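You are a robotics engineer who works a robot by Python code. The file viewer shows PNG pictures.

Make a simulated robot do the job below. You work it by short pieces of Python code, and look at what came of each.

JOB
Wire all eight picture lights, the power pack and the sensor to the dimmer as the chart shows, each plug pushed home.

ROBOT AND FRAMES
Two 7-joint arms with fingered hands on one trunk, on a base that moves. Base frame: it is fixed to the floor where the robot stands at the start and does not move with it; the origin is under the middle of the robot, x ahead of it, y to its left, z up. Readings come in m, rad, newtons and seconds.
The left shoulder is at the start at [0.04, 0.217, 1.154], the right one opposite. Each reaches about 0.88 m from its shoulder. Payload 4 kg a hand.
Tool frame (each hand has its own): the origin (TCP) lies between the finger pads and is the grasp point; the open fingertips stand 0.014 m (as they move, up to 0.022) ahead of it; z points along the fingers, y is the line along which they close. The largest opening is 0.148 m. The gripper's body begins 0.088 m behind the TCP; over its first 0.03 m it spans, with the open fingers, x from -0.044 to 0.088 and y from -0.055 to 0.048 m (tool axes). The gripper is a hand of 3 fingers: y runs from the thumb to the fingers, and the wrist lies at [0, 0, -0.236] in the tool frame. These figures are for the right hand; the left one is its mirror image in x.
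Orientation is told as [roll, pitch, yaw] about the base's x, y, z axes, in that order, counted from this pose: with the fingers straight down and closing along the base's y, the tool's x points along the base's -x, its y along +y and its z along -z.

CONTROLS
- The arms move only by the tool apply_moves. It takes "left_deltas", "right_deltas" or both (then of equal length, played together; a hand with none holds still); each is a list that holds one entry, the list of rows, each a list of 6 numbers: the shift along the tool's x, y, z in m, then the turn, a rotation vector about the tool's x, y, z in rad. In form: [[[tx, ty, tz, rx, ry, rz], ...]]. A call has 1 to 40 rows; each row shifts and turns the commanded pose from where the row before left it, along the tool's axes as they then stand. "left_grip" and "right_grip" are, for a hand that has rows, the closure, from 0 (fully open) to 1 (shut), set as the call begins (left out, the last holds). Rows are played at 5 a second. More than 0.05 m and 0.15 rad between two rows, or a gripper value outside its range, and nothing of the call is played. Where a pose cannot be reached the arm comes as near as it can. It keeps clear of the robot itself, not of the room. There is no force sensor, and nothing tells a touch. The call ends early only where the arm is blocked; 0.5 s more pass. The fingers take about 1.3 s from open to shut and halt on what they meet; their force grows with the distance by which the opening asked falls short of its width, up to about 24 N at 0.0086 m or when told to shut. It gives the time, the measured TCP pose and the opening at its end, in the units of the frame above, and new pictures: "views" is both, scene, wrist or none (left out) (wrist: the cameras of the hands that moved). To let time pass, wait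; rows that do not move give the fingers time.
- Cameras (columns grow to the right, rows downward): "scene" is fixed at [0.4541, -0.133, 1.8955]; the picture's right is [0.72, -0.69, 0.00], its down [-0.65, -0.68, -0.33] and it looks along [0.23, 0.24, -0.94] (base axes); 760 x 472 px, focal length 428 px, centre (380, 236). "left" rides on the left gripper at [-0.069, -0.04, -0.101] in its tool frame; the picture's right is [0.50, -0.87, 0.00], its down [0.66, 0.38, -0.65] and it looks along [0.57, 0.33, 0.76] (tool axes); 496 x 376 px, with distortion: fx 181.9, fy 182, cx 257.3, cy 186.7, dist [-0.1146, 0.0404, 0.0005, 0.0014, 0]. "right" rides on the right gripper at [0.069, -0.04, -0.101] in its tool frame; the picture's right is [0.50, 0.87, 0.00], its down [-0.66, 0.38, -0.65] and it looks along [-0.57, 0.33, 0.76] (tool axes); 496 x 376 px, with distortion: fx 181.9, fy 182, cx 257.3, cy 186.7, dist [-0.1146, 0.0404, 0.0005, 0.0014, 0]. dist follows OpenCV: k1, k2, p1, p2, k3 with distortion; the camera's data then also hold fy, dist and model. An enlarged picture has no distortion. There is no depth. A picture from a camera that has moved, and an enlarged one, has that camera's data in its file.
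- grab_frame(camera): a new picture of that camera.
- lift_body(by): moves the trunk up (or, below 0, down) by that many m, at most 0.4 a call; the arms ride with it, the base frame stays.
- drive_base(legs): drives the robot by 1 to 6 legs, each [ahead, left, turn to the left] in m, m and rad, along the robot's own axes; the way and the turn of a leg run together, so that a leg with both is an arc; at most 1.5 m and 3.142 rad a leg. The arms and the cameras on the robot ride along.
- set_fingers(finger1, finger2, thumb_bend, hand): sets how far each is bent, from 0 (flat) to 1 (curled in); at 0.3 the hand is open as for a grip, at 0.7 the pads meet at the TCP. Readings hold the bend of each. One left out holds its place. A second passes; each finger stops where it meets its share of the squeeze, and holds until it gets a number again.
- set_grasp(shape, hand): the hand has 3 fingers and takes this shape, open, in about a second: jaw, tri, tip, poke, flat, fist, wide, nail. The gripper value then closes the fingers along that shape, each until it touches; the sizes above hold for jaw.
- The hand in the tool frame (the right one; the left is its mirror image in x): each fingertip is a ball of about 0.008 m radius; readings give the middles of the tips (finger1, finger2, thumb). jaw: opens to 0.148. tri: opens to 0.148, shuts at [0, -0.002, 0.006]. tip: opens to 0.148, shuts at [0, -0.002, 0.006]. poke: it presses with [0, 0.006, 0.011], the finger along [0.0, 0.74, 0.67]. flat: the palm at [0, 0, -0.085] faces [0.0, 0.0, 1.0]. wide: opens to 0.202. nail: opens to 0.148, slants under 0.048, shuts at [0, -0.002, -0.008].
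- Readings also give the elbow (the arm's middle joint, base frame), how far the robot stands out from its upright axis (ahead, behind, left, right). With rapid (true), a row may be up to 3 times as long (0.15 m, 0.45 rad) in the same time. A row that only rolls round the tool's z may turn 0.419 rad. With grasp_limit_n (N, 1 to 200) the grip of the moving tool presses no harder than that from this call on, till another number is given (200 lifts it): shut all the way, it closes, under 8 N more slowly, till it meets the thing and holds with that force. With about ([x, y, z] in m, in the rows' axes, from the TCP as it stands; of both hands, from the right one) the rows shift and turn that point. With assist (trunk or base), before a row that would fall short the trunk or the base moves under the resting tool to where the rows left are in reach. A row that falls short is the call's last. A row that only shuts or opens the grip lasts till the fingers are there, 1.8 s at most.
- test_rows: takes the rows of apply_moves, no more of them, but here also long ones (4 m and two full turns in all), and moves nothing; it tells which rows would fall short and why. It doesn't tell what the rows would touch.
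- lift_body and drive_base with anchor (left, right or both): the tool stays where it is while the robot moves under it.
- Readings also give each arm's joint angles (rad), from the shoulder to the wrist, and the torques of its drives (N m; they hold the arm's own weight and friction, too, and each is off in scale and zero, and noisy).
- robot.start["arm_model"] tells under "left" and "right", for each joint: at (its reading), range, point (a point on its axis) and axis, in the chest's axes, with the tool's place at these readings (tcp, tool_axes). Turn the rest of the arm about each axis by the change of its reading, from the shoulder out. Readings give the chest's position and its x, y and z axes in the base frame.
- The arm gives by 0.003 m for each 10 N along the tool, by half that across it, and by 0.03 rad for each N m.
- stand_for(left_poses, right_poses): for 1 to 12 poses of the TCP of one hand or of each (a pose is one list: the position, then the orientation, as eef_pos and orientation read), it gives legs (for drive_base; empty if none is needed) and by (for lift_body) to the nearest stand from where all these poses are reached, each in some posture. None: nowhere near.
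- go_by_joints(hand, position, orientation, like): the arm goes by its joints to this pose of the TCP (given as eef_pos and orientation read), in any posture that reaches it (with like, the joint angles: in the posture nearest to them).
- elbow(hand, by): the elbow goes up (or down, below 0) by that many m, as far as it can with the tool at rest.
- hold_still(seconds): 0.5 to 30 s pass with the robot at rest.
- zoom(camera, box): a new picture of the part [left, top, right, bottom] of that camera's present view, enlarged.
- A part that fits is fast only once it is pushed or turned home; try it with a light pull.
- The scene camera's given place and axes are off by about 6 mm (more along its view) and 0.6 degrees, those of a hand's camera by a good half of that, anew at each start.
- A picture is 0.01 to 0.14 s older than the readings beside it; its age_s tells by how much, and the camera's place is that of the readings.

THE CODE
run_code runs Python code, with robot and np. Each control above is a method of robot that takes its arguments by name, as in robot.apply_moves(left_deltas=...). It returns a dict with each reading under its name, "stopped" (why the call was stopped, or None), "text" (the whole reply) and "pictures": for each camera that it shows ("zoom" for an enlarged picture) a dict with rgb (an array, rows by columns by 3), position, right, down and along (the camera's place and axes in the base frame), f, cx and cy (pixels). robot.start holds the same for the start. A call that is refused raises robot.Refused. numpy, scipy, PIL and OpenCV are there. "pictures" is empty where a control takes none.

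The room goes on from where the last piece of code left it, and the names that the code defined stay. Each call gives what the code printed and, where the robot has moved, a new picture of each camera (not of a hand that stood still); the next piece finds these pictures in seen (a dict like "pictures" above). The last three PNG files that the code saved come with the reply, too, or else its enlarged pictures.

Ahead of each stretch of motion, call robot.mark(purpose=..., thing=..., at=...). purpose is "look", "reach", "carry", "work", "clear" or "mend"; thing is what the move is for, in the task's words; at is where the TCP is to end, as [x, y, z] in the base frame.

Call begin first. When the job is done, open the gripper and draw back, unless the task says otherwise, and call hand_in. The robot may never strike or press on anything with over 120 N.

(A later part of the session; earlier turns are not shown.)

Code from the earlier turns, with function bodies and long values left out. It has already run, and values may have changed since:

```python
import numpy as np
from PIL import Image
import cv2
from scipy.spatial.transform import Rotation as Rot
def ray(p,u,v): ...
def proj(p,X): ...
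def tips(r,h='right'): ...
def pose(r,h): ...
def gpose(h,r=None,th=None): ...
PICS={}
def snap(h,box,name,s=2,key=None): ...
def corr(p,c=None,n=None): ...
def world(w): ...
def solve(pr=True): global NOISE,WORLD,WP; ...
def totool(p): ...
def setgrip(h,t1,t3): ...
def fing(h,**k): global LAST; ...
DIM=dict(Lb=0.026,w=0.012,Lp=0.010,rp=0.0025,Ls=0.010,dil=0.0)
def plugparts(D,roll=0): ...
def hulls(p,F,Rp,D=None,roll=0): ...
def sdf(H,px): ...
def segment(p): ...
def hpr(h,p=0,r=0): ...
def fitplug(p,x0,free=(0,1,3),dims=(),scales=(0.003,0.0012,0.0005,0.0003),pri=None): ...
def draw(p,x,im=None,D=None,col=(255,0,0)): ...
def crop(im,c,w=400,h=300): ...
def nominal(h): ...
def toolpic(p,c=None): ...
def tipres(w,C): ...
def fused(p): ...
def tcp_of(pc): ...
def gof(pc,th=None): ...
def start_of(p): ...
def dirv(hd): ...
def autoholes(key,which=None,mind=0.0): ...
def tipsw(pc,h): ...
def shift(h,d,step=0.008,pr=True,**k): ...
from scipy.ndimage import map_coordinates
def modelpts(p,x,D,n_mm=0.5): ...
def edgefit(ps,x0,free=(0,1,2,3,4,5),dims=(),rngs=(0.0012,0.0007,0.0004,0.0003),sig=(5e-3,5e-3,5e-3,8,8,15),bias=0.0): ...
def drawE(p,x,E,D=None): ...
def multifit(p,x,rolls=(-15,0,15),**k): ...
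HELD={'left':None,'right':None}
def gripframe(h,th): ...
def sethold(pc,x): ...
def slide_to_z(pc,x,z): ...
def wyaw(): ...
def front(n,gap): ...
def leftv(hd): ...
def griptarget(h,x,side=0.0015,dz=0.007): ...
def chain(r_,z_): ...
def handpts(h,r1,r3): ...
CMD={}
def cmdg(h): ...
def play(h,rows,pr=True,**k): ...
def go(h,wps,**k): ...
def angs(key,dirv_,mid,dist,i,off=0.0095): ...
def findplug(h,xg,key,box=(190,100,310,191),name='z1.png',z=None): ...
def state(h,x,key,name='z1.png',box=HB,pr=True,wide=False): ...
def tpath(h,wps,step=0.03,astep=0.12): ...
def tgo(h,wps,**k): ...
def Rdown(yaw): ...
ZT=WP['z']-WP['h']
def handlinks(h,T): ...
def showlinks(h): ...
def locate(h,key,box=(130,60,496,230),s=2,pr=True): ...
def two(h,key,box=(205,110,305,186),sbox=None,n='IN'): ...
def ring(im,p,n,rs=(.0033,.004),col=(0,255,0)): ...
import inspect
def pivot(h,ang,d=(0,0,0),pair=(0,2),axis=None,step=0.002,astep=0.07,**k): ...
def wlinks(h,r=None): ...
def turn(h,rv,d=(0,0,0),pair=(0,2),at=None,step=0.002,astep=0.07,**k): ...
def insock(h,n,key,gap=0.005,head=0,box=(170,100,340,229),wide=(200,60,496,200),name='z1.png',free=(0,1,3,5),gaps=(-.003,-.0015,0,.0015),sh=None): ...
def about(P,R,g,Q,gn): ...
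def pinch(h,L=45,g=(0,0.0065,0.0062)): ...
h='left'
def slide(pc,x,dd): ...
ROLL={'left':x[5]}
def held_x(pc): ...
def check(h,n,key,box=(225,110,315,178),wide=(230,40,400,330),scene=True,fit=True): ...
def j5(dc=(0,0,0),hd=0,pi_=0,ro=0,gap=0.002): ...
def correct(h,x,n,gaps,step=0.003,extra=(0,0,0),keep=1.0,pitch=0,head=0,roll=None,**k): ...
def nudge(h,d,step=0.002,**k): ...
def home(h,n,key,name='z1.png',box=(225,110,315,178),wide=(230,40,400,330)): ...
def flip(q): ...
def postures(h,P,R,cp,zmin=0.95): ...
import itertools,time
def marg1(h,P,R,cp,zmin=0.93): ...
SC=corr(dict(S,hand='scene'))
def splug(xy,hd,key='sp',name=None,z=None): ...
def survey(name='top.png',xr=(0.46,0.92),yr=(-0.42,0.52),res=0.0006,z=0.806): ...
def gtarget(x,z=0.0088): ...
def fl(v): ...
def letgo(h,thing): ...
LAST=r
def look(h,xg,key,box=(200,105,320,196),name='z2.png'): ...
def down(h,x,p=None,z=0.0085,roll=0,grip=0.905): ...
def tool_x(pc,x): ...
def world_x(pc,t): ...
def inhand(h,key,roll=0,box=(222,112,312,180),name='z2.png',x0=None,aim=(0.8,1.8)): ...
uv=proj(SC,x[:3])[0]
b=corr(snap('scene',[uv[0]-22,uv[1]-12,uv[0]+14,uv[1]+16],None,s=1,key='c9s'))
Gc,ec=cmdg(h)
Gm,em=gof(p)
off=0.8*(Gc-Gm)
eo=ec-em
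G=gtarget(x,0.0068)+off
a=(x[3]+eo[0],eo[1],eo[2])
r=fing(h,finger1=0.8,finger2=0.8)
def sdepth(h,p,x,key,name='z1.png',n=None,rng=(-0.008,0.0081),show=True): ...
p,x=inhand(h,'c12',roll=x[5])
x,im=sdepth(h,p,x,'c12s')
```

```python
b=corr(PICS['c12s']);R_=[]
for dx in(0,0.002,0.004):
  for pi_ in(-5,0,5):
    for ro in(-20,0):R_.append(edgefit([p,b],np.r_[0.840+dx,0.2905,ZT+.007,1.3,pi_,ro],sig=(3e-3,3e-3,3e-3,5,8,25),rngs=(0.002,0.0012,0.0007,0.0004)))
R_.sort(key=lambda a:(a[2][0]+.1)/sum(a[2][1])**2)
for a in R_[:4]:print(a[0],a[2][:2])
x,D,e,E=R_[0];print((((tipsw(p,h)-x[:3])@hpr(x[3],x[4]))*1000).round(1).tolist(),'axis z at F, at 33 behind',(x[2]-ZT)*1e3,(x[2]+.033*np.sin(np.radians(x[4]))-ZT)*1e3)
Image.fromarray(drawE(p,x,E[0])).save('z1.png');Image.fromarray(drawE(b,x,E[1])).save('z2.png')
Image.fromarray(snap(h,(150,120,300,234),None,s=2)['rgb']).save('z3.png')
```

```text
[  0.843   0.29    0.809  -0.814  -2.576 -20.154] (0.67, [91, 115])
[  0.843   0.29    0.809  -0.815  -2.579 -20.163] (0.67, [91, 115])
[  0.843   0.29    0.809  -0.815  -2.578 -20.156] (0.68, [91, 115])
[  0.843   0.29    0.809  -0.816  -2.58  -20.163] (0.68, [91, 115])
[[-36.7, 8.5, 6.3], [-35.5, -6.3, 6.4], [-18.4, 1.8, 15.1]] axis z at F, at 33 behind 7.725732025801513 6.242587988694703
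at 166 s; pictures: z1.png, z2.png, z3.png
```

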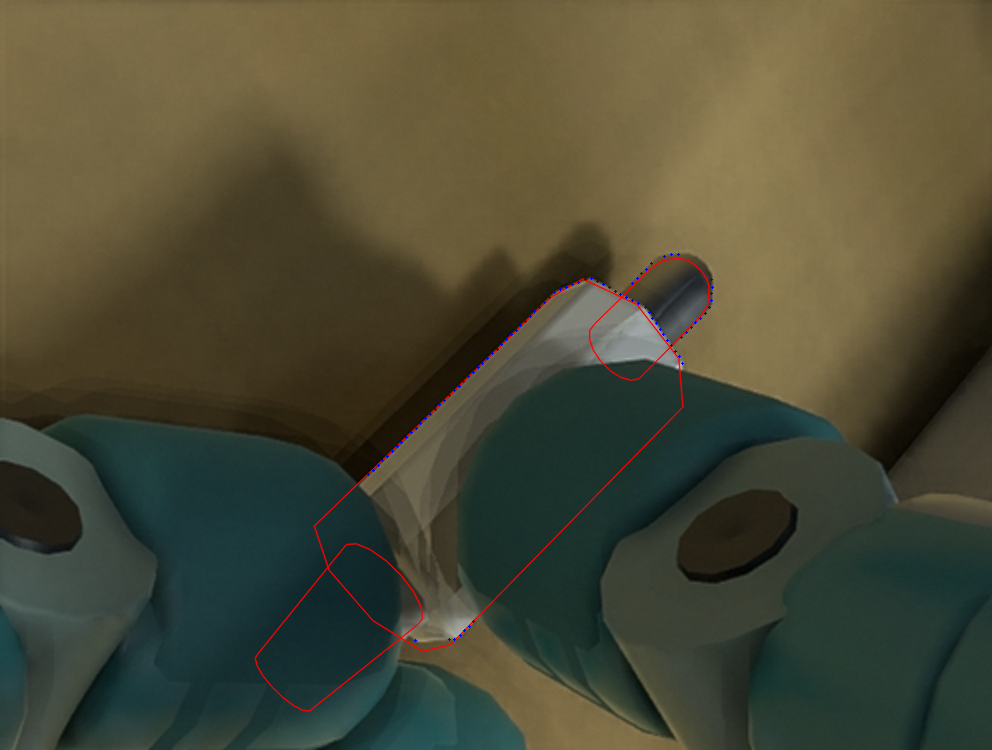

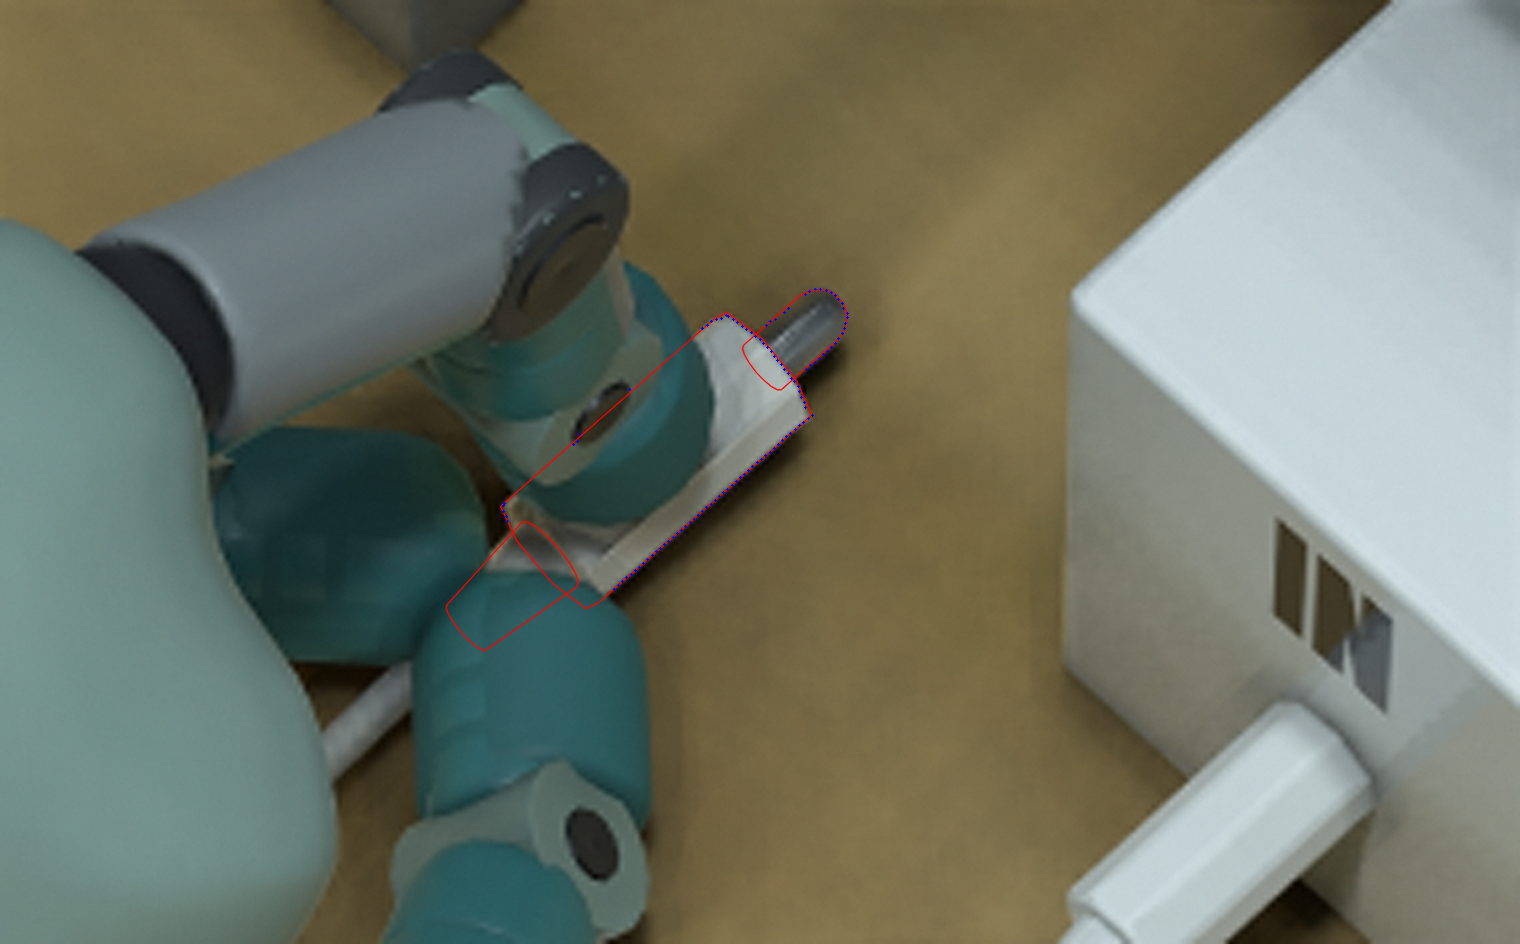

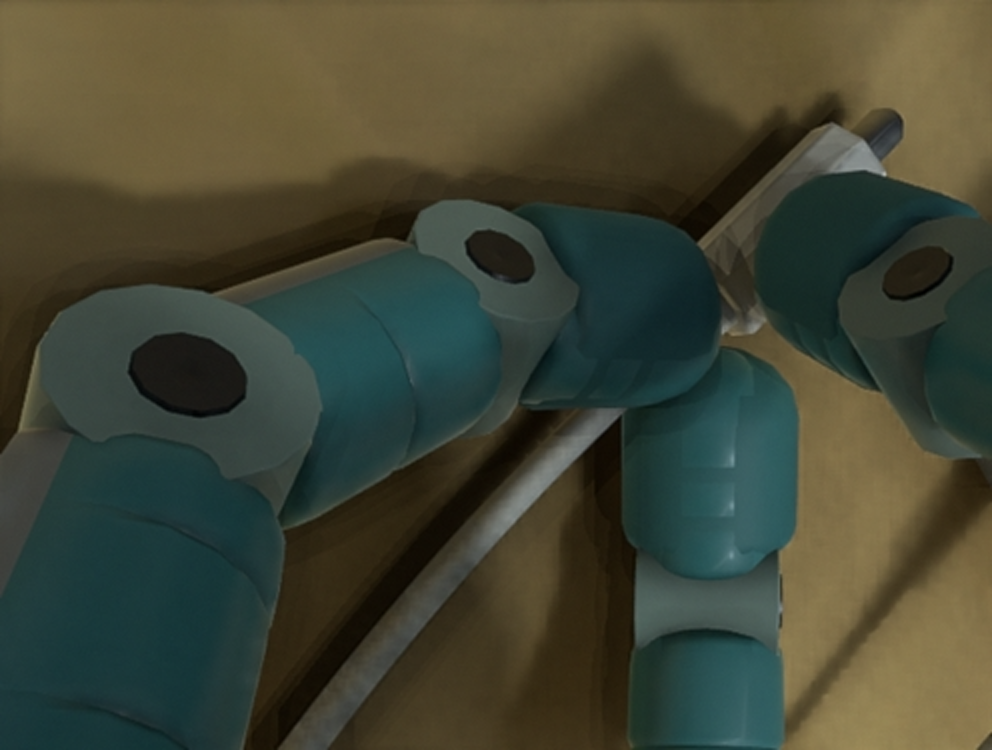

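```python
pinch(h,45);Gc,ec=cmdg(h)
r=go(h,[(Gc+[0.001,0,0.003],ec[0],ec[1],ec[2],0.001)],left_grip=0.885)
p,x=look(h,np.r_[0.841,0.290,ZT+.006,0,0,0],'c13',name=None);print(((tipsw(p,h)-x[:3])@hpr(x[3],x[4])*1000).round(1).tolist())
Gc,ec=cmdg(h);Gm,em=gof(p);off=0.8*(Gc-Gm);eo=ec-em;G=gtarget(x,0.0073)+off;a=(x[3]+eo[0],eo[1],eo[2])
r=go(h,[(G,*a,0.002)]);print(r['left_fingertips'])
r=fing(h,finger1=0.70,finger2=0.70);print(r['left_fingertips'])
p,x=look(h,x,'c14',name='z1.png');print(((tipsw(p,h)-x[:3])@hpr(x[3],x[4])*1000).round(1).tolist())
```

```text
t 167.7 left stop None G [0.809 0.291 0.811] hpr [ 1.4  0.3 -0. ] meas-cmd mm [ 1.2  0.1 -1. ] [-0.04  0.5  -0.05] q [ 2.1   0.76 -2.19  1.68 -2.2   0.98  0.88] tq [15.8 -3.1  6.6 -2.7 -0.4 -0.4  0.2]
hand plug [0.8413, 0.2902, 0.8074, 0.6484, 0.0, 7.7355] (0.22, [101]) vs guess [0.3 0.2 0.  0.6 0.  0. ]
[[-35.1, 15.8, 2.0], [-34.6, -13.5, 3.0], [-15.9, 1.2, 19.8]]
t 168.6 left stop None G [0.808 0.29  0.809] hpr [ 0.9 -0.4  0.1] meas-cmd mm [ 0.4  0.8 -0.1] [ 0.18  0.06 -0.04] q [ 2.09  0.77 -2.18  1.69 -2.23  0.97  0.9 ] tq [14.4 -3.1  6.1 -2.7 -0.2 -0.4  0.1]
[[-0.0142, 0.0073, 0.0055], [0.0137, 0.0076, 0.0057], [0.0, -0.0167, 0.007]]
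bend [0.68, 0.68, 0.65] r [0.01  0.01  0.017] z [0.007 0.007 0.007] pair dist 0.0224
[[-0.0088, 0.0039, 0.0067], [0.0092, 0.0048, 0.0068], [0.0, -0.0167, 0.007]]
hand plug [0.8413, 0.2903, 0.8074, 1.2031, 0.0, -24.2237] (0.3, [89]) vs guess [-0.1  0.1  0.   0.6  0.  -0. ]
[[-31.8, 8.5, 1.9], [-32.5, -9.5, 1.2], [-17.2, -0.4, 16.4]]
at 170 s; pictures: scene, z1.png
```

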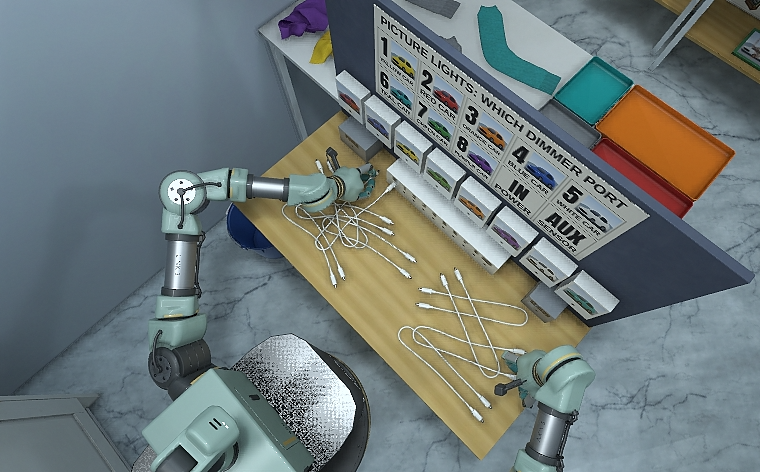

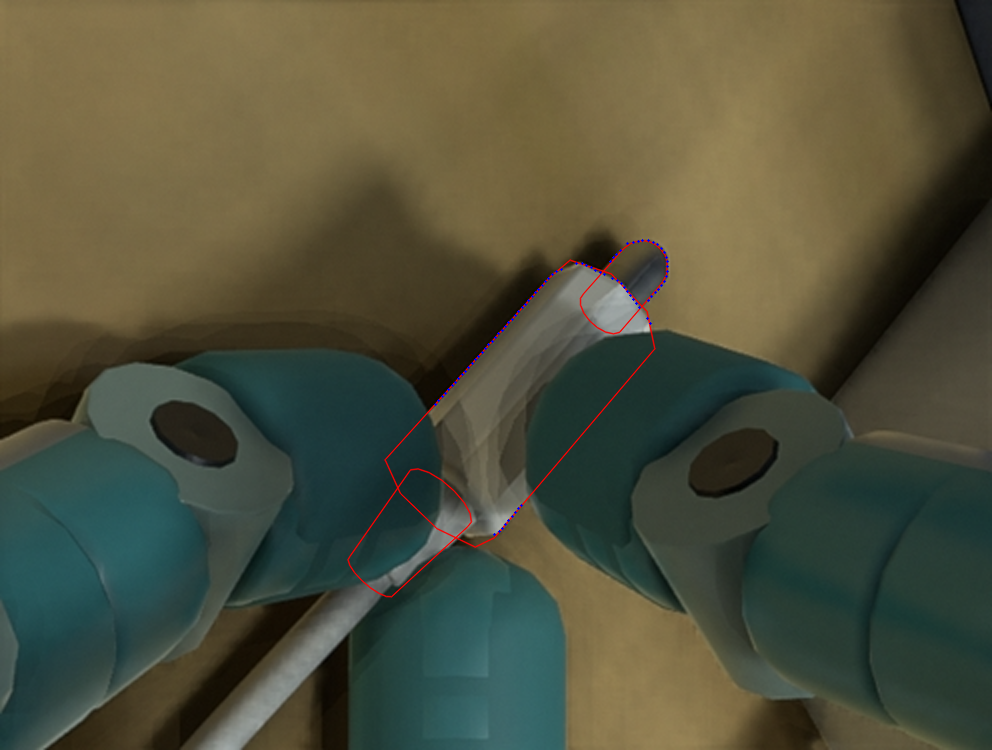

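```python
Gc,ec=cmdg(h)
robot.mark(purpose='carry',thing='other plug of the IN cable to the power pack',at=fl(front('POWER',0.008)-[0.03,0,0]))
r=go(h,[(Gc+[-0.001,0,0.004],*ec,0.002),(Gc+[-0.008,0.002,0.017],*ec,0.006)]);print(r['left_fingertips'])
def inhand2(h,key,x0=None,roll=0,box=(222,112,312,180),n=None,sh=None,useS=True,pr=True):
    """plug in the hand, from the hand camera and the scene camera together"""
    if h=='right':box=(496-box[2]+18,box[1],496-box[0]+18,box[3])
    p=fused(snap(h,box,None,s=2,key=key))
    if sh is not None:p['position']=p['position']+sh
    Tw=tipsw(p,h);gm=(Tw[0]+Tw[1])/2;P,R=tcp_of(p)
    t=np.radians(LEAN[h]);f=np.array([0,-np.cos(t),np.sin(t)]);up=np.array([0,-np.sin(t),-np.cos(t)]);A=R@np.stack([f,np.cross(up,f),up],1);X0=[]
    if x0 is None:
        for dh,dp,da in((0,0,0),(-4,0,0),(4,0,0),(0,6,0),(0,-5,0),(0,0,.002),(0,6,.002),(0,12,0)):
            W=A@hpr(dh,dp);e=Rot.from_matrix(W).as_euler('ZYX',degrees=True)
            for ro in(roll,roll+22):X0.append(np.r_[gm+W@[0.0325+da,0,-0.0022],e[0],e[1],ro])
    else:X0=[x0]
    R_=[edgefit(p,x_,sig=(2e-3,2e-3,2e-3,4,4,25),rngs=(0.002,0.0012,0.0007,0.0004,0.0003)) for x_ in X0]
    x,D,e,E=min(R_,key=lambda a:(a[2][0]+.5)/a[2][1][0]**3);ims=[]
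    if useS:
        x1,im=sdepth(h,p,x,key+'s',name=None,n=n,rng=(-0.009,0.0051));b=SDB[0]
        x,D,e,E=edgefit([p,b],x1,sig=(1e-3,1e-3,1e-3,3,3,20),rngs=(0.0007,0.0004,0.0003))
        im=drawE(b,x,E[1]);c=proj(b,x[:3])[0].astype(int)
        if n:ring(im,b,n)
        im=im[max(0,c[1]-330):c[1]+380,max(0,c[0]-520):c[0]+330];ims=[cv2.resize(im,(int(im.shape[1]*560/im.shape[0]),560),interpolation=cv2.INTER_AREA)]
    im=drawE(p,x,E[0])
    if n:ring(im,p,n)
    ims=[cv2.resize(im,(740,560),interpolation=cv2.INTER_AREA)]+ims;Image.fromarray(np.hstack(ims)).save('z1.png')
    W=hpr(x[3],x[4]);rel=Rot.from_matrix(A.T@W).as_euler('ZYX',degrees=True)
    print('in hand: yaw,pitch',rel[:2].round(1),'fit',e[:2],'tips',(((Tw-x[:3])@W)*1000).round(1).tolist(),'F z',round((x[2]-ZT)*1e3,1))
    Wn=A@hpr(rel[0],rel[1]);HELD[h]=(R.T@(x[:3]-P),R.T@Wn);ROLL[h]=Rot.from_matrix(Wn.T@hpr(x[3],x[4],x[5])).as_rotvec(degrees=True)[0]
    return p,x
LEAN={'left':45,'right':45};SDB=[None]
_src=inspect.getsource(sdepth).replace("    lab=cv2","    SDB[0]=b\n    lab=cv2");exec(_src)
p,x=inhand2(h,'c15',roll=x[5])
```

```text
t 171.0 left stop None G [0.799 0.293 0.824] hpr [ 0.9 -0.4 -0.1] meas-cmd mm [-0.4  1.  -2.1] [ 0.19  0.06 -0.16] q [ 2.13  0.79 -2.18  1.72 -2.2   1.    0.87] tq [16.1 -2.6  6.7 -2.7 -0.3 -0.3  0.1]
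[[-0.0096, 0.0048, 0.0068], [0.0092, 0.0048, 0.0068], [0.0, -0.0167, 0.007]]
scene slide mm -3.4 score 2064 median 340
in hand: yaw,pitch [-0.2  4.2] fit (0.48, [98, 106]) tips [[-34.0, 10.5, 4.2], [-34.0, -8.3, 4.3], [-19.8, 0.9, 20.4]] F z 17.5
at 171 s; pictures: scene, left, z1.png
```

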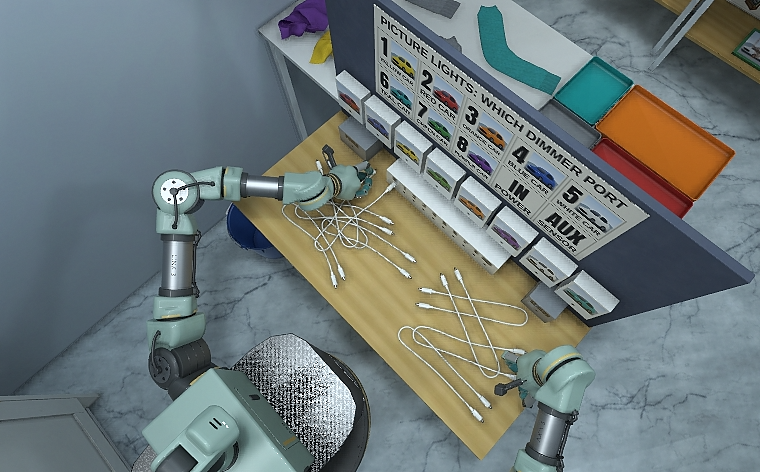

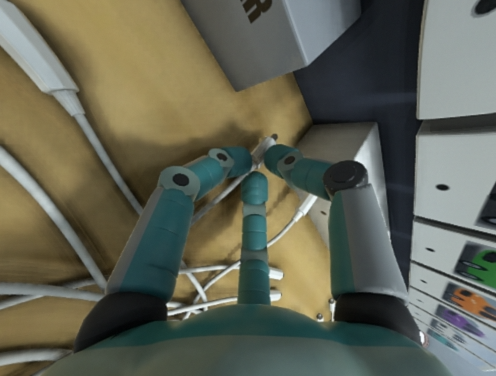

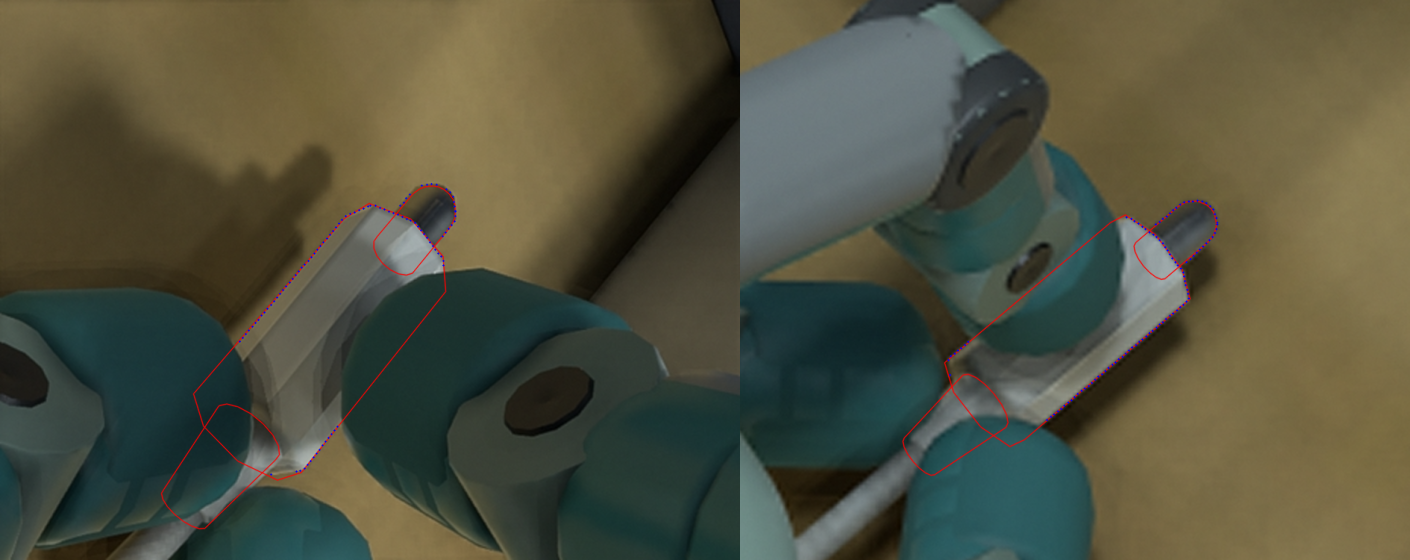

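```python
print(WORLD['POWER'])
def report(x,n):
    W=hpr(wyaw());tip=x[:3]+hpr(x[3],x[4])[:,0]*DIM['Lp']
    print('tip-socket',((tip-WORLD[n])@W*1000).round(1),'F-socket',((x[:3]-WORLD[n])@W*1000).round(1),'head,pitch',round(x[3]-wyaw(),1),round(x[4],1))
def atsock(h,n,key,wide=(230,40,400,330),useS=True,fresh=False):
    if h=='right':wide=(496-wide[2]+18,wide[1],496-wide[0]+18,wide[3])
    sh,q=locate(h,key+'w',box=wide);H=dict(autoholes(key+'w',[n]))
    if n in H:
        o,d=ray(q,*H[n]);X=WORLD[n];e=(X-o)-d*((X-o)@d);sh=sh+e;print('own hole off',(e*1000).round(1))
    pc=fused(PICS[key+'w']);pc['position']=pc['position']+sh
    p,x=inhand2(h,key,x0=None if fresh else held_x(pc),roll=ROLL[h],n=n,sh=sh,useS=useS);report(x,n);return p,x
r=go(h,[(np.r_[0.821,0.33,0.828],wyaw(),0,0,0.015),(front('POWER',0.010)+[0,-0.004,0],wyaw(),0,0,0.02),(front('POWER',0.005),wyaw(),0,0,0.004)]);print(r['left_fingertips'])
p,x=atsock(h,'POWER','c16')
```

```text
[0.843 0.39  0.829]
t 172.9 left stop None G [0.829 0.39  0.827] hpr [ 0.7  0.1 -0.1] meas-cmd mm [ 0.4  0.1 -2.2] [ 0.07  0.14 -0.1 ] q [ 2.14  1.   -2.18  1.68 -2.16  0.9   0.66] tq [13.6 -5.1  7.3 -2.8 -0.5 -0.6  0.1]
[[-0.0087, 0.0058, 0.0072], [0.0097, 0.005, 0.0083], [0.0, -0.0167, 0.007]]
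holes ['blue', 'yellow', 'green', 'orange', 'POWER'] shift mm [-0.5  1.2 -0.2] cost 3.9
own hole off [ 0.2  0.3 -0. ]
scene slide mm -7.8 score 435 median 150
in hand: yaw,pitch [25.9 -5.8] fit (0.83, [51, 16]) tips [[-27.3, 16.9, 1.7], [-34.1, -0.2, 2.8], [-15.3, 2.7, 17.1]] F z 31.1
tip-socket [-9.2 12.4  5.3] F-socket [-17.5   8.4   3.8] head,pitch 26.3 -9.4
at 173 s; pictures: scene, left, z1.png
```

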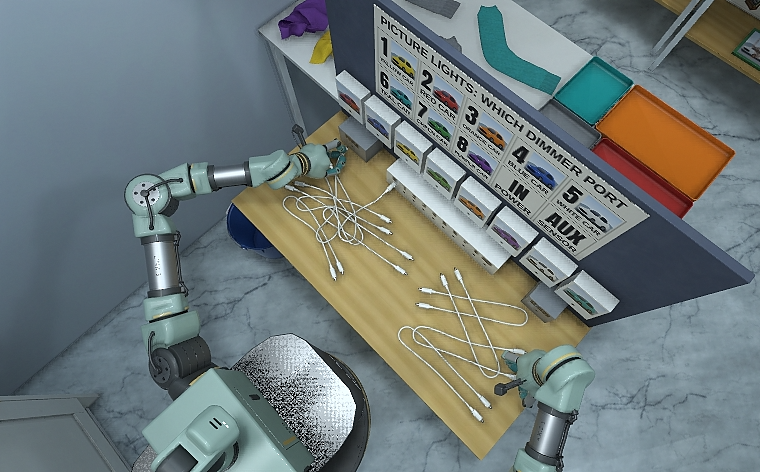

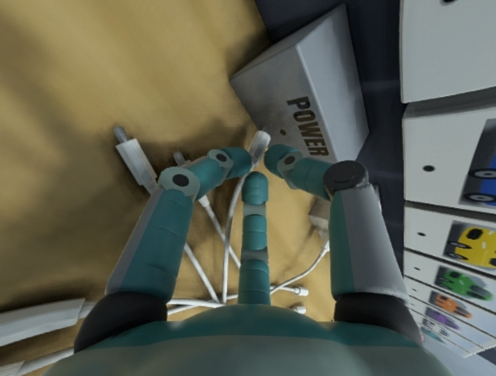

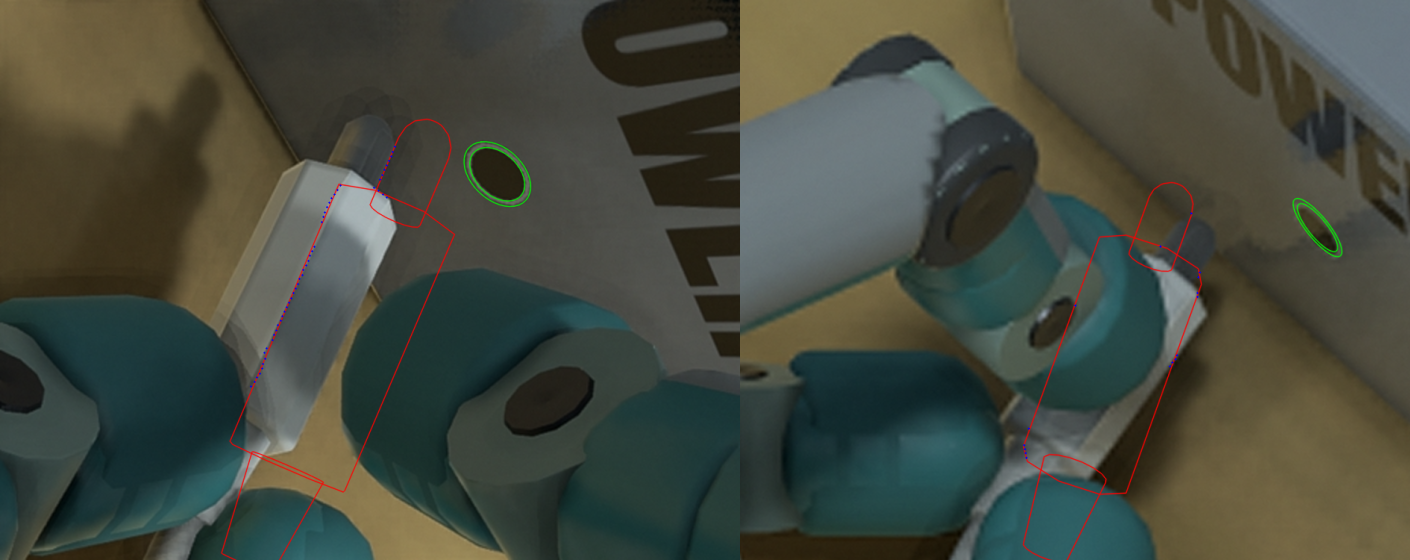

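```python
def gradmaps(p,sig):
    lab=cv2.GaussianBlur(cv2.cvtColor(p['rgb'].astype(np.float32)/255,cv2.COLOR_RGB2Lab),(0,0),sig);ok=segment(p)[1].astype(np.float32)
    G=[cv2.Sobel(lab[...,c],cv2.CV_32F,dx,1-dx,ksize=3)/8*sig*2.5*ok for c in(0,2) for dx in(1,0)];return np.stack(G,-1)
def escore(G,pt,nn,j,sh):
    q=np.rint(pt[None]+sh[:,None]-.5).astype(int);H,W=G.shape[:2];g=G[np.clip(q[...,1],0,H-1),np.clip(q[...,0],0,W-1)]
    gl=g[...,0]*nn[:,0]+g[...,1]*nn[:,1];gb=g[...,2]*nn[:,0]+g[...,3]*nn[:,1]
    return (np.where(j==0,np.clip(-gl,-4,12),1.3*np.clip(np.abs(gl),0,7))+np.clip(gb,-2,7)).sum(1)
def coarse(p,gm,A,dhs=np.arange(-30,31,4),dps=np.arange(-12,21,4),back=0.033,win=0.003):
    mpp=np.linalg.norm(gm-p['position'])/p['f'];G=gradmaps(p,0.0003/mpp);s=np.arange(-win,win*1.01,0.0003)/mpp;sh=np.stack(np.meshgrid(s,s),-1).reshape(-1,2);out=[]
    pen=(np.linalg.norm(sh,axis=1)*mpp/0.001)**2*4
    for dh in dhs:
        for dp in dps:
            W=A@hpr(dh,dp);e=Rot.from_matrix(W).as_euler('ZYX',degrees=True);x=np.r_[gm+W@[back,0,-0.002],e[0],e[1],0]
            (pt,nn,j),m=modelpts(p,x,DIM,n_mm=0.8);sc=escore(G,pt,nn,j,sh)-pen;i=sc.argmax();dz=(x[:3]-p['position'])@p['along']/p['f']
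            x[:3]+=(sh[i,0]*p['right']+sh[i,1]*p['down'])*dz;out.append((sc[i],dh,dp,x))
    out.sort(key=lambda a:-a[0]);return out
def fitq(p,x):
    mpp=np.linalg.norm(x[:3]-p['position'])/p['f'];G=p.setdefault('_G',None)
    if G is None:G=p['_G']=gradmaps(p,0.00015/mpp)
    (pt,nn,j),m=modelpts(p,x,DIM);return escore(G,pt,nn,j,np.zeros((1,2)))[0]
def inhand2(h,key,box=(222,112,312,180),n=None,sh=None,useS=True,aim=(0.8,2.5),name='z1.png',**ck):
    """plug in the hand, from the hand camera and the scene camera together"""
    if h=='right':box=(496-box[2]+18,box[1],496-box[0]+18,box[3])
    p=fused(snap(h,box,None,s=2,key=key))
    if sh is not None:p['position']=p['position']+sh
    Tw=tipsw(p,h);gm=(Tw[0]+Tw[1])/2;P,R=tcp_of(p)
    t=np.radians(LEAN[h]);f=np.array([0,-np.cos(t),np.sin(t)]);up=np.array([0,-np.sin(t),-np.cos(t)]);A=R@np.stack([f,np.cross(up,f),up],1)
    C=coarse(p,gm,A,**ck);R_=[]
    for c in C[:4]:
        for ro in(0,15,30):
            x_=c[3].copy();x_[5]=ro;a=edgefit(p,x_,sig=(1.5e-3,1.5e-3,1.5e-3,4,4,25),rngs=(0.0009,0.0006,0.0004,0.0003));R_.append((fitq(p,a[0]),a))
    q,(x,D,e,E)=max(R_,key=lambda a:a[0]);ims=[]
    W=hpr(x[3],x[4]);v=x[:3]-p['position'];v/=np.linalg.norm(v);m=(gm-x[:3])@W;vv=v@W;s=1 if h=='left' else -1
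    w=np.array([.5,1,1]);dd=(w*(m-np.array([-33.3,s*aim[0],aim[1]])*1e-3))@(w*vv)/((w*vv)@(w*vv));xg=slide(p,x,dd);print('score',round(q),'grip slide',round(dd*1e3,1),end=' ');x=xg
    if useS:
        x1,im=sdepth(h,p,xg,key+'s',name=None,n=n,rng=(-0.005,0.0051));b=SDB[0]
        x,D,e,E=edgefit([p,b],x1,sig=(1e-3,1e-3,1e-3,3,3,20),rngs=(0.0007,0.0004,0.0003))
        im=drawE(b,x,E[1]);c=proj(b,x[:3])[0].astype(int)
        if n:ring(im,b,n)
        im=im[max(0,c[1]-330):c[1]+380,max(0,c[0]-520):c[0]+330];ims=[cv2.resize(im,(int(im.shape[1]*560/im.shape[0]),560),interpolation=cv2.INTER_AREA)]
    im=drawE(p,x,E[0])
    if n:ring(im,p,n)
    ims=[cv2.resize(im,(740,560),interpolation=cv2.INTER_AREA)]+ims;Image.fromarray(np.hstack(ims)).save(name)
    W=hpr(x[3],x[4]);rel=Rot.from_matrix(A.T@W).as_euler('ZYX',degrees=True)
    print('in hand: yaw,pitch',rel[:2].round(1),'fit',e[:2],'tips',(((Tw-x[:3])@W)*1000).round(1).tolist(),'F z',round((x[2]-ZT)*1e3,1))
    Wn=A@hpr(rel[0],rel[1]);HELD[h]=(R.T@(x[:3]-P),R.T@Wn);ROLL[h]=Rot.from_matrix(Wn.T@hpr(x[3],x[4],x[5])).as_rotvec(degrees=True)[0]
    return p,x
def atsock(h,n,key,wide=(230,40,400,330),useS=True,**k):
    if h=='right':wide=(496-wide[2]+18,wide[1],496-wide[0]+18,wide[3])
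    sh,q=locate(h,key+'w',box=wide);H=dict(autoholes(key+'w',[n]))
    if n in H:
        o,d=ray(q,*H[n]);X=WORLD[n];e=(X-o)-d*((X-o)@d);print('own hole off',(e*1000).round(1))
        if np.linalg.norm(e)<0.0012:sh=sh+e
    p,x=inhand2(h,key,n=n,sh=sh,useS=useS,**k);report(x,n);return p,x
t0=time.time();p,x=atsock(h,'POWER','c16');print(time.time()-t0)
```

```text
holes ['blue', 'yellow', 'green', 'orange', 'POWER'] shift mm [-0.6  1.2 -0.2] cost 3.8
own hole off [ 0.2  0.3 -0. ]
score 1577 grip slide -5.4 scene slide mm 3.0 score 1598 median 149
in hand: yaw,pitch [14.4  5.5] fit (0.67, [133, 91]) tips [[-32.1, 10.5, 4.7], [-35.3, -7.7, 4.5], [-20.5, -1.5, 22.1]] F z 22.8
tip-socket [-6.8 11.7 -4.8] F-socket [-15.8   9.3  -4.5] head,pitch 14.6 1.6
15.091623544692993
at 173 s; pictures: z1.png
```

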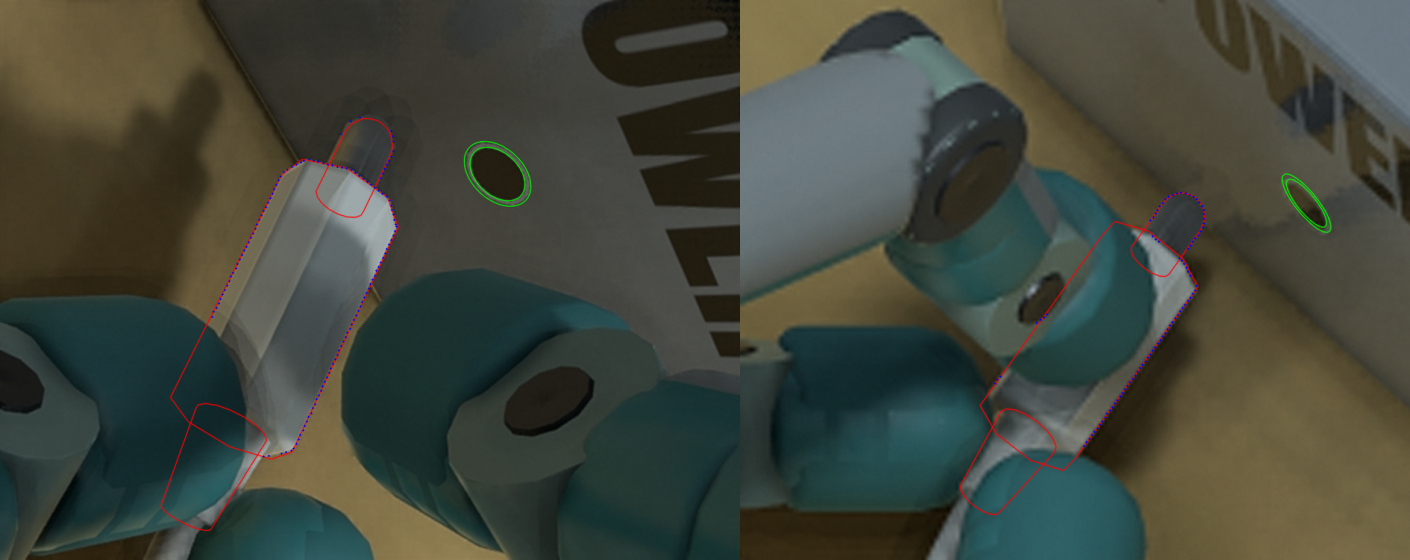

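```python
def correct(h,x,n,gaps,step=0.004,extra=(0,0,0),pitch=0,head=0,roll=None,**k):
    """move so that the measured plug x gets this heading and pitch, its tip on the axis of socket n at the gaps given in turn"""
    Gc,ec=cmdg(h);ro=ec[2] if roll is None else roll;de=np.array([wyaw()+head-x[3],pitch-x[4]]);u=hpr(wyaw()+head,pitch)[:,0]
    return go(h,[(Gc+WORLD[n]-dirv(wyaw())*g-u*0.0075-dirv(wyaw())*0.0018-x[:3]+hpr(wyaw())@np.array(extra,float),ec[0]+de[0],ec[1]+de[1],ro,step) for g in np.atleast_1d(gaps)],**k)
robot.mark(purpose='work',thing='plug into the power pack',at=fl(front('POWER',-0.009)-[0.03,0,0]))
r=correct(h,x,'POWER',0.002,head=5.5,pitch=0,astep=0.06);print(r['left_fingertips'])
p,x=atsock(h,'POWER','c17')
```

```text
t 174.3 left stop None G [0.833 0.389 0.829] hpr [ 6.1  0.  -1.2] meas-cmd mm [ 0.5  1.3 -1.7] [-0.06  0.21 -0.15] q [ 2.12  1.04 -2.14  1.63 -1.96  0.77  0.39] tq [13.8 -5.   7.2 -2.7 -0.4 -0.6  0.2]
[[-0.0087, 0.0058, 0.0072], [0.0097, 0.005, 0.0083], [0.0, -0.0167, 0.007]]
holes ['blue', 'yellow', 'green'] shift mm [-1.1 -0.2 -0.3] cost 2.0
score 1701 grip slide -5.2 scene shift [ 0.2 -0.1  0. ] scene slide mm 2.6 score 1744 median 220
in hand: yaw,pitch [16.   5.8] fit (0.61, [140, 101]) tips [[-31.9, 10.3, 4.4], [-35.6, -7.7, 4.3], [-20.8, -1.9, 22.0]] F z 27.7
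tip-socket [-1.7  0.7  0.3] F-socket [-11.   -0.4   0.3] head,pitch 7.0 0.4
at 174 s; pictures: scene, left, z1.png
```

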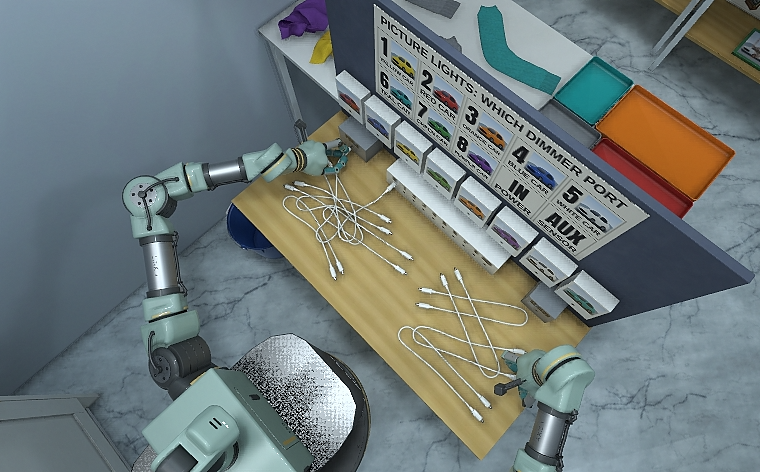

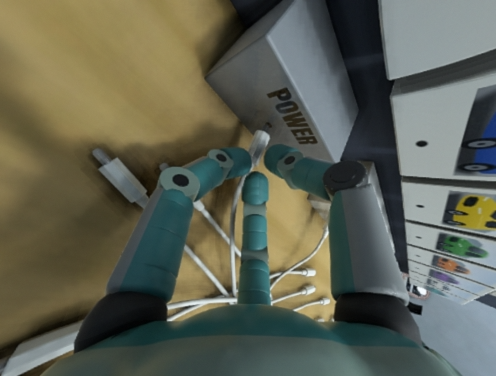

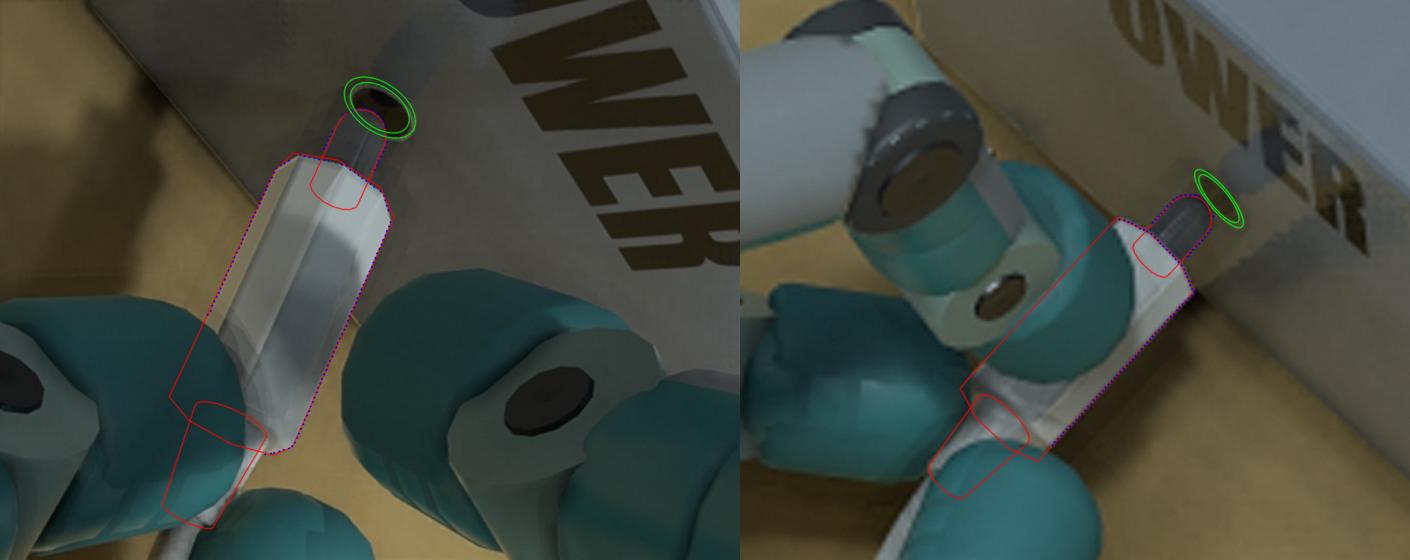

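```python
def enter(h,x,n,adv=0.0018,push=0.0,dz=0.0,step=0.002,hand_pitch=0):
    """tip into the hole, tail onto the socket's axis with the hand square, then push"""
    W=hpr(wyaw());u=hpr(x[3],x[4])[:,0];tipc=x[:3]+u*0.0075;tail=x[:3]-u*0.033
    Pc,Rc=CMD[h];sh=x[:3]-gpose(h)[0];Pm,Rm=pose(LAST,h);tl=Rm.T@(tail-sh-Pm)       # tail point in the tool frame
    t=np.radians(LEAN[h]);f=np.array([0,-np.cos(t),np.sin(t)]);fw=Rm@f;hh=np.degrees(np.arctan2(fw[1],fw[0]))
    T0=Pc+Rc@tl;d1=WORLD[n]+W[:,0]*0.0013-tipc;T1=T0+d1
    T2=T0+(WORLD[n]+W[:,0]*(0.0013+adv-0.0405)+[0,0,dz]-tail);R2=hpr(wyaw()-hh)@Rc
    R2=Rot.from_rotvec(W[:,1]*np.radians(hand_pitch)).as_matrix()@R2
    T01=T0+d1-W[:,0]*min(0.003,0.7*(d1@W[:,0]))
    wps=[(T01-Rc@tl,Rc,step),(T1-Rc@tl,Rc,step),(T2-R2@tl,R2,step)]
    if push:wps.append((T2+W[:,0]*push-R2@tl,R2,0.0025))
    r=tgo(h,wps,astep=0.06);print(r[h+'_fingertips']);return r
r=enter(h,x,'POWER')
p,x=atsock(h,'POWER','c18')
```

```text
t 176.0 None tcp [0.803 0.39  0.842] meas-cmd [ 1.   0.2 -2.4] tq [14.6 -3.8  7.  -2.1 -0.5 -0.4  0.2]
[[-0.0072, 0.0047, 0.0064], [0.0075, 0.0055, 0.0073], [0.0, -0.0167, 0.007]]
holes ['blue', 'yellow', 'green', 'orange', 'POWER'] shift mm [-0.2  1.1 -0. ] cost 3.7
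own hole off [ 0.2  0.3 -0. ]
score 164 grip slide 0.7 scene shift [0.2 0.2 0.2] scene slide mm -5.0 score 93 median 12
in hand: yaw,pitch [30.7  8. ] fit (0.3, [24, 7]) tips [[-28.8, 3.2, 2.7], [-36.0, -9.5, 1.1], [-21.2, -10.2, 19.2]] F z 28.4
tip-socket [-3.6 26.2  0.6] F-socket [-11.7  21.4   1.1] head,pitch 30.6 2.9
at 176 s; pictures: scene, left, z1.png
```

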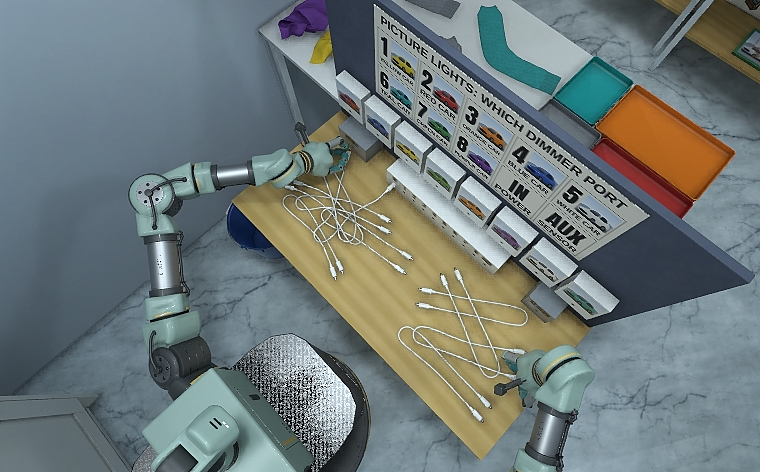

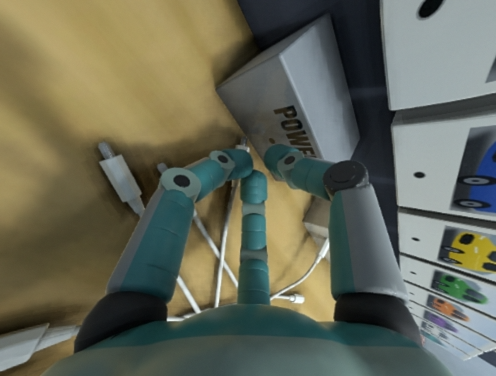

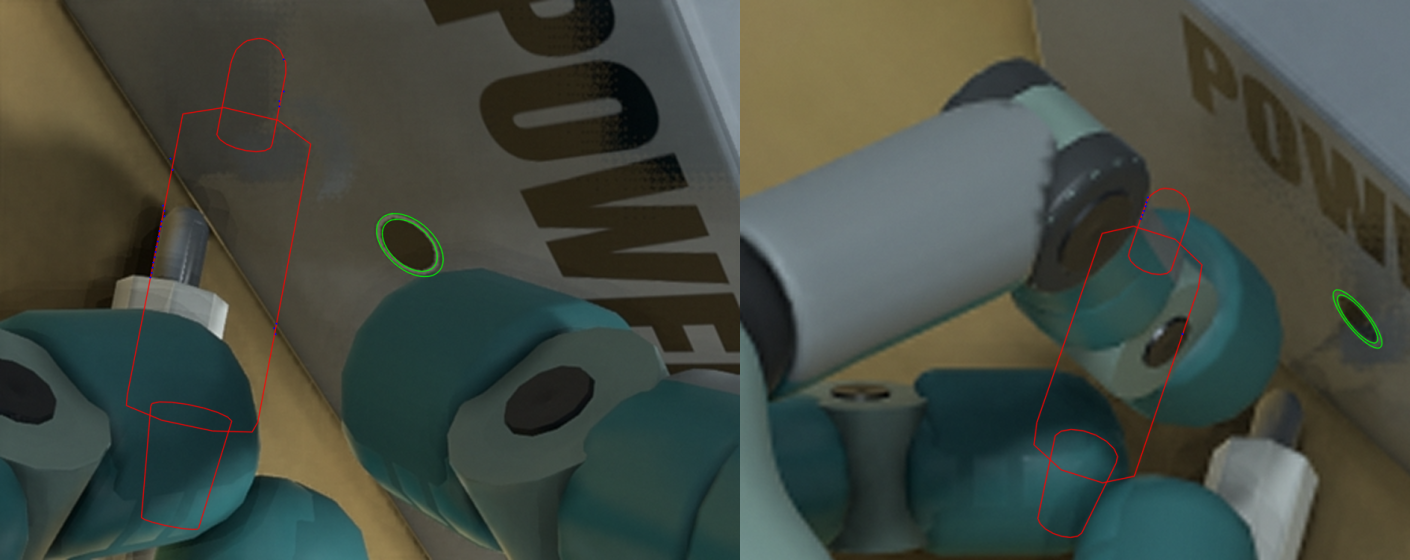

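```python
pinch(h,45);G0,e0=cmdg(h)
robot.mark(purpose='mend',thing='other plug of the IN cable, slipped out at the power pack',at=[0.79,0.37,0.81])
r=go(h,[(G0+[-0.015,0,0.02],e0[0],e0[1],e0[2],0.015),(G0+[-0.06,-0.02,0.065],e0[0],e0[1]+10,e0[2],0.025)])
LAST=robot.set_grasp(shape='nail',hand=h)
r=play(h,[[0.]*6],pr=False,left_grip=0.85);LAST=robot.hold_still(seconds=0.5);tips(LAST,h);print(LAST['left_fingertips'])
r=fing(h,thumb_bend=1.0);LAST=robot.hold_still(seconds=0.5);tips(LAST,h);print(LAST['left_fingertips'])
P,R=pose(LAST,h);uv=proj(SC,P+R@[0,0,-0.04])[0];snap('scene',[uv[0]-40,uv[1]-30,uv[0]+40,uv[1]+30],'z2.png',s=1)
Image.fromarray(robot.grab_frame(camera=h)['pictures'][h]['rgb']).resize((992,752),Image.BICUBIC).save('z1.png')
```

```text
t 177.5 left stop None G [0.744 0.371 0.899] hpr [0.9 4.7 0.5] meas-cmd mm [ 1.1  1.3 -1.2] [0.21 0.42 0.14] q [ 2.35  0.96 -2.17  1.7  -1.95  1.22  0.41] tq [12.6 -6.6  6.7 -3.2 -0.3 -0.4  0.1]
bend [0.7, 0.7, 0.57] r [0.019 0.019 0.019] z [-0.008 -0.008 -0.008] pair dist 0.0325
[[-0.017, 0.0086, -0.0081], [0.0167, 0.0095, -0.008], [0.0005, -0.0188, -0.008]]
bend [0.7, 0.7, 0.99] r [0.019 0.019 0.025] z [-0.008 -0.008 -0.038] pair dist 0.0382
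bend [0.7, 0.7, 1.0] r [0.019 0.019 0.028] z [-0.008 -0.008 -0.039] pair dist 0.0403
[[-0.017, 0.0086, -0.0081], [0.0167, 0.0095, -0.008], [-0.0005, 0.0281, -0.0393]]
at 184 s; pictures: scene, left, z2.png, z1.png
```

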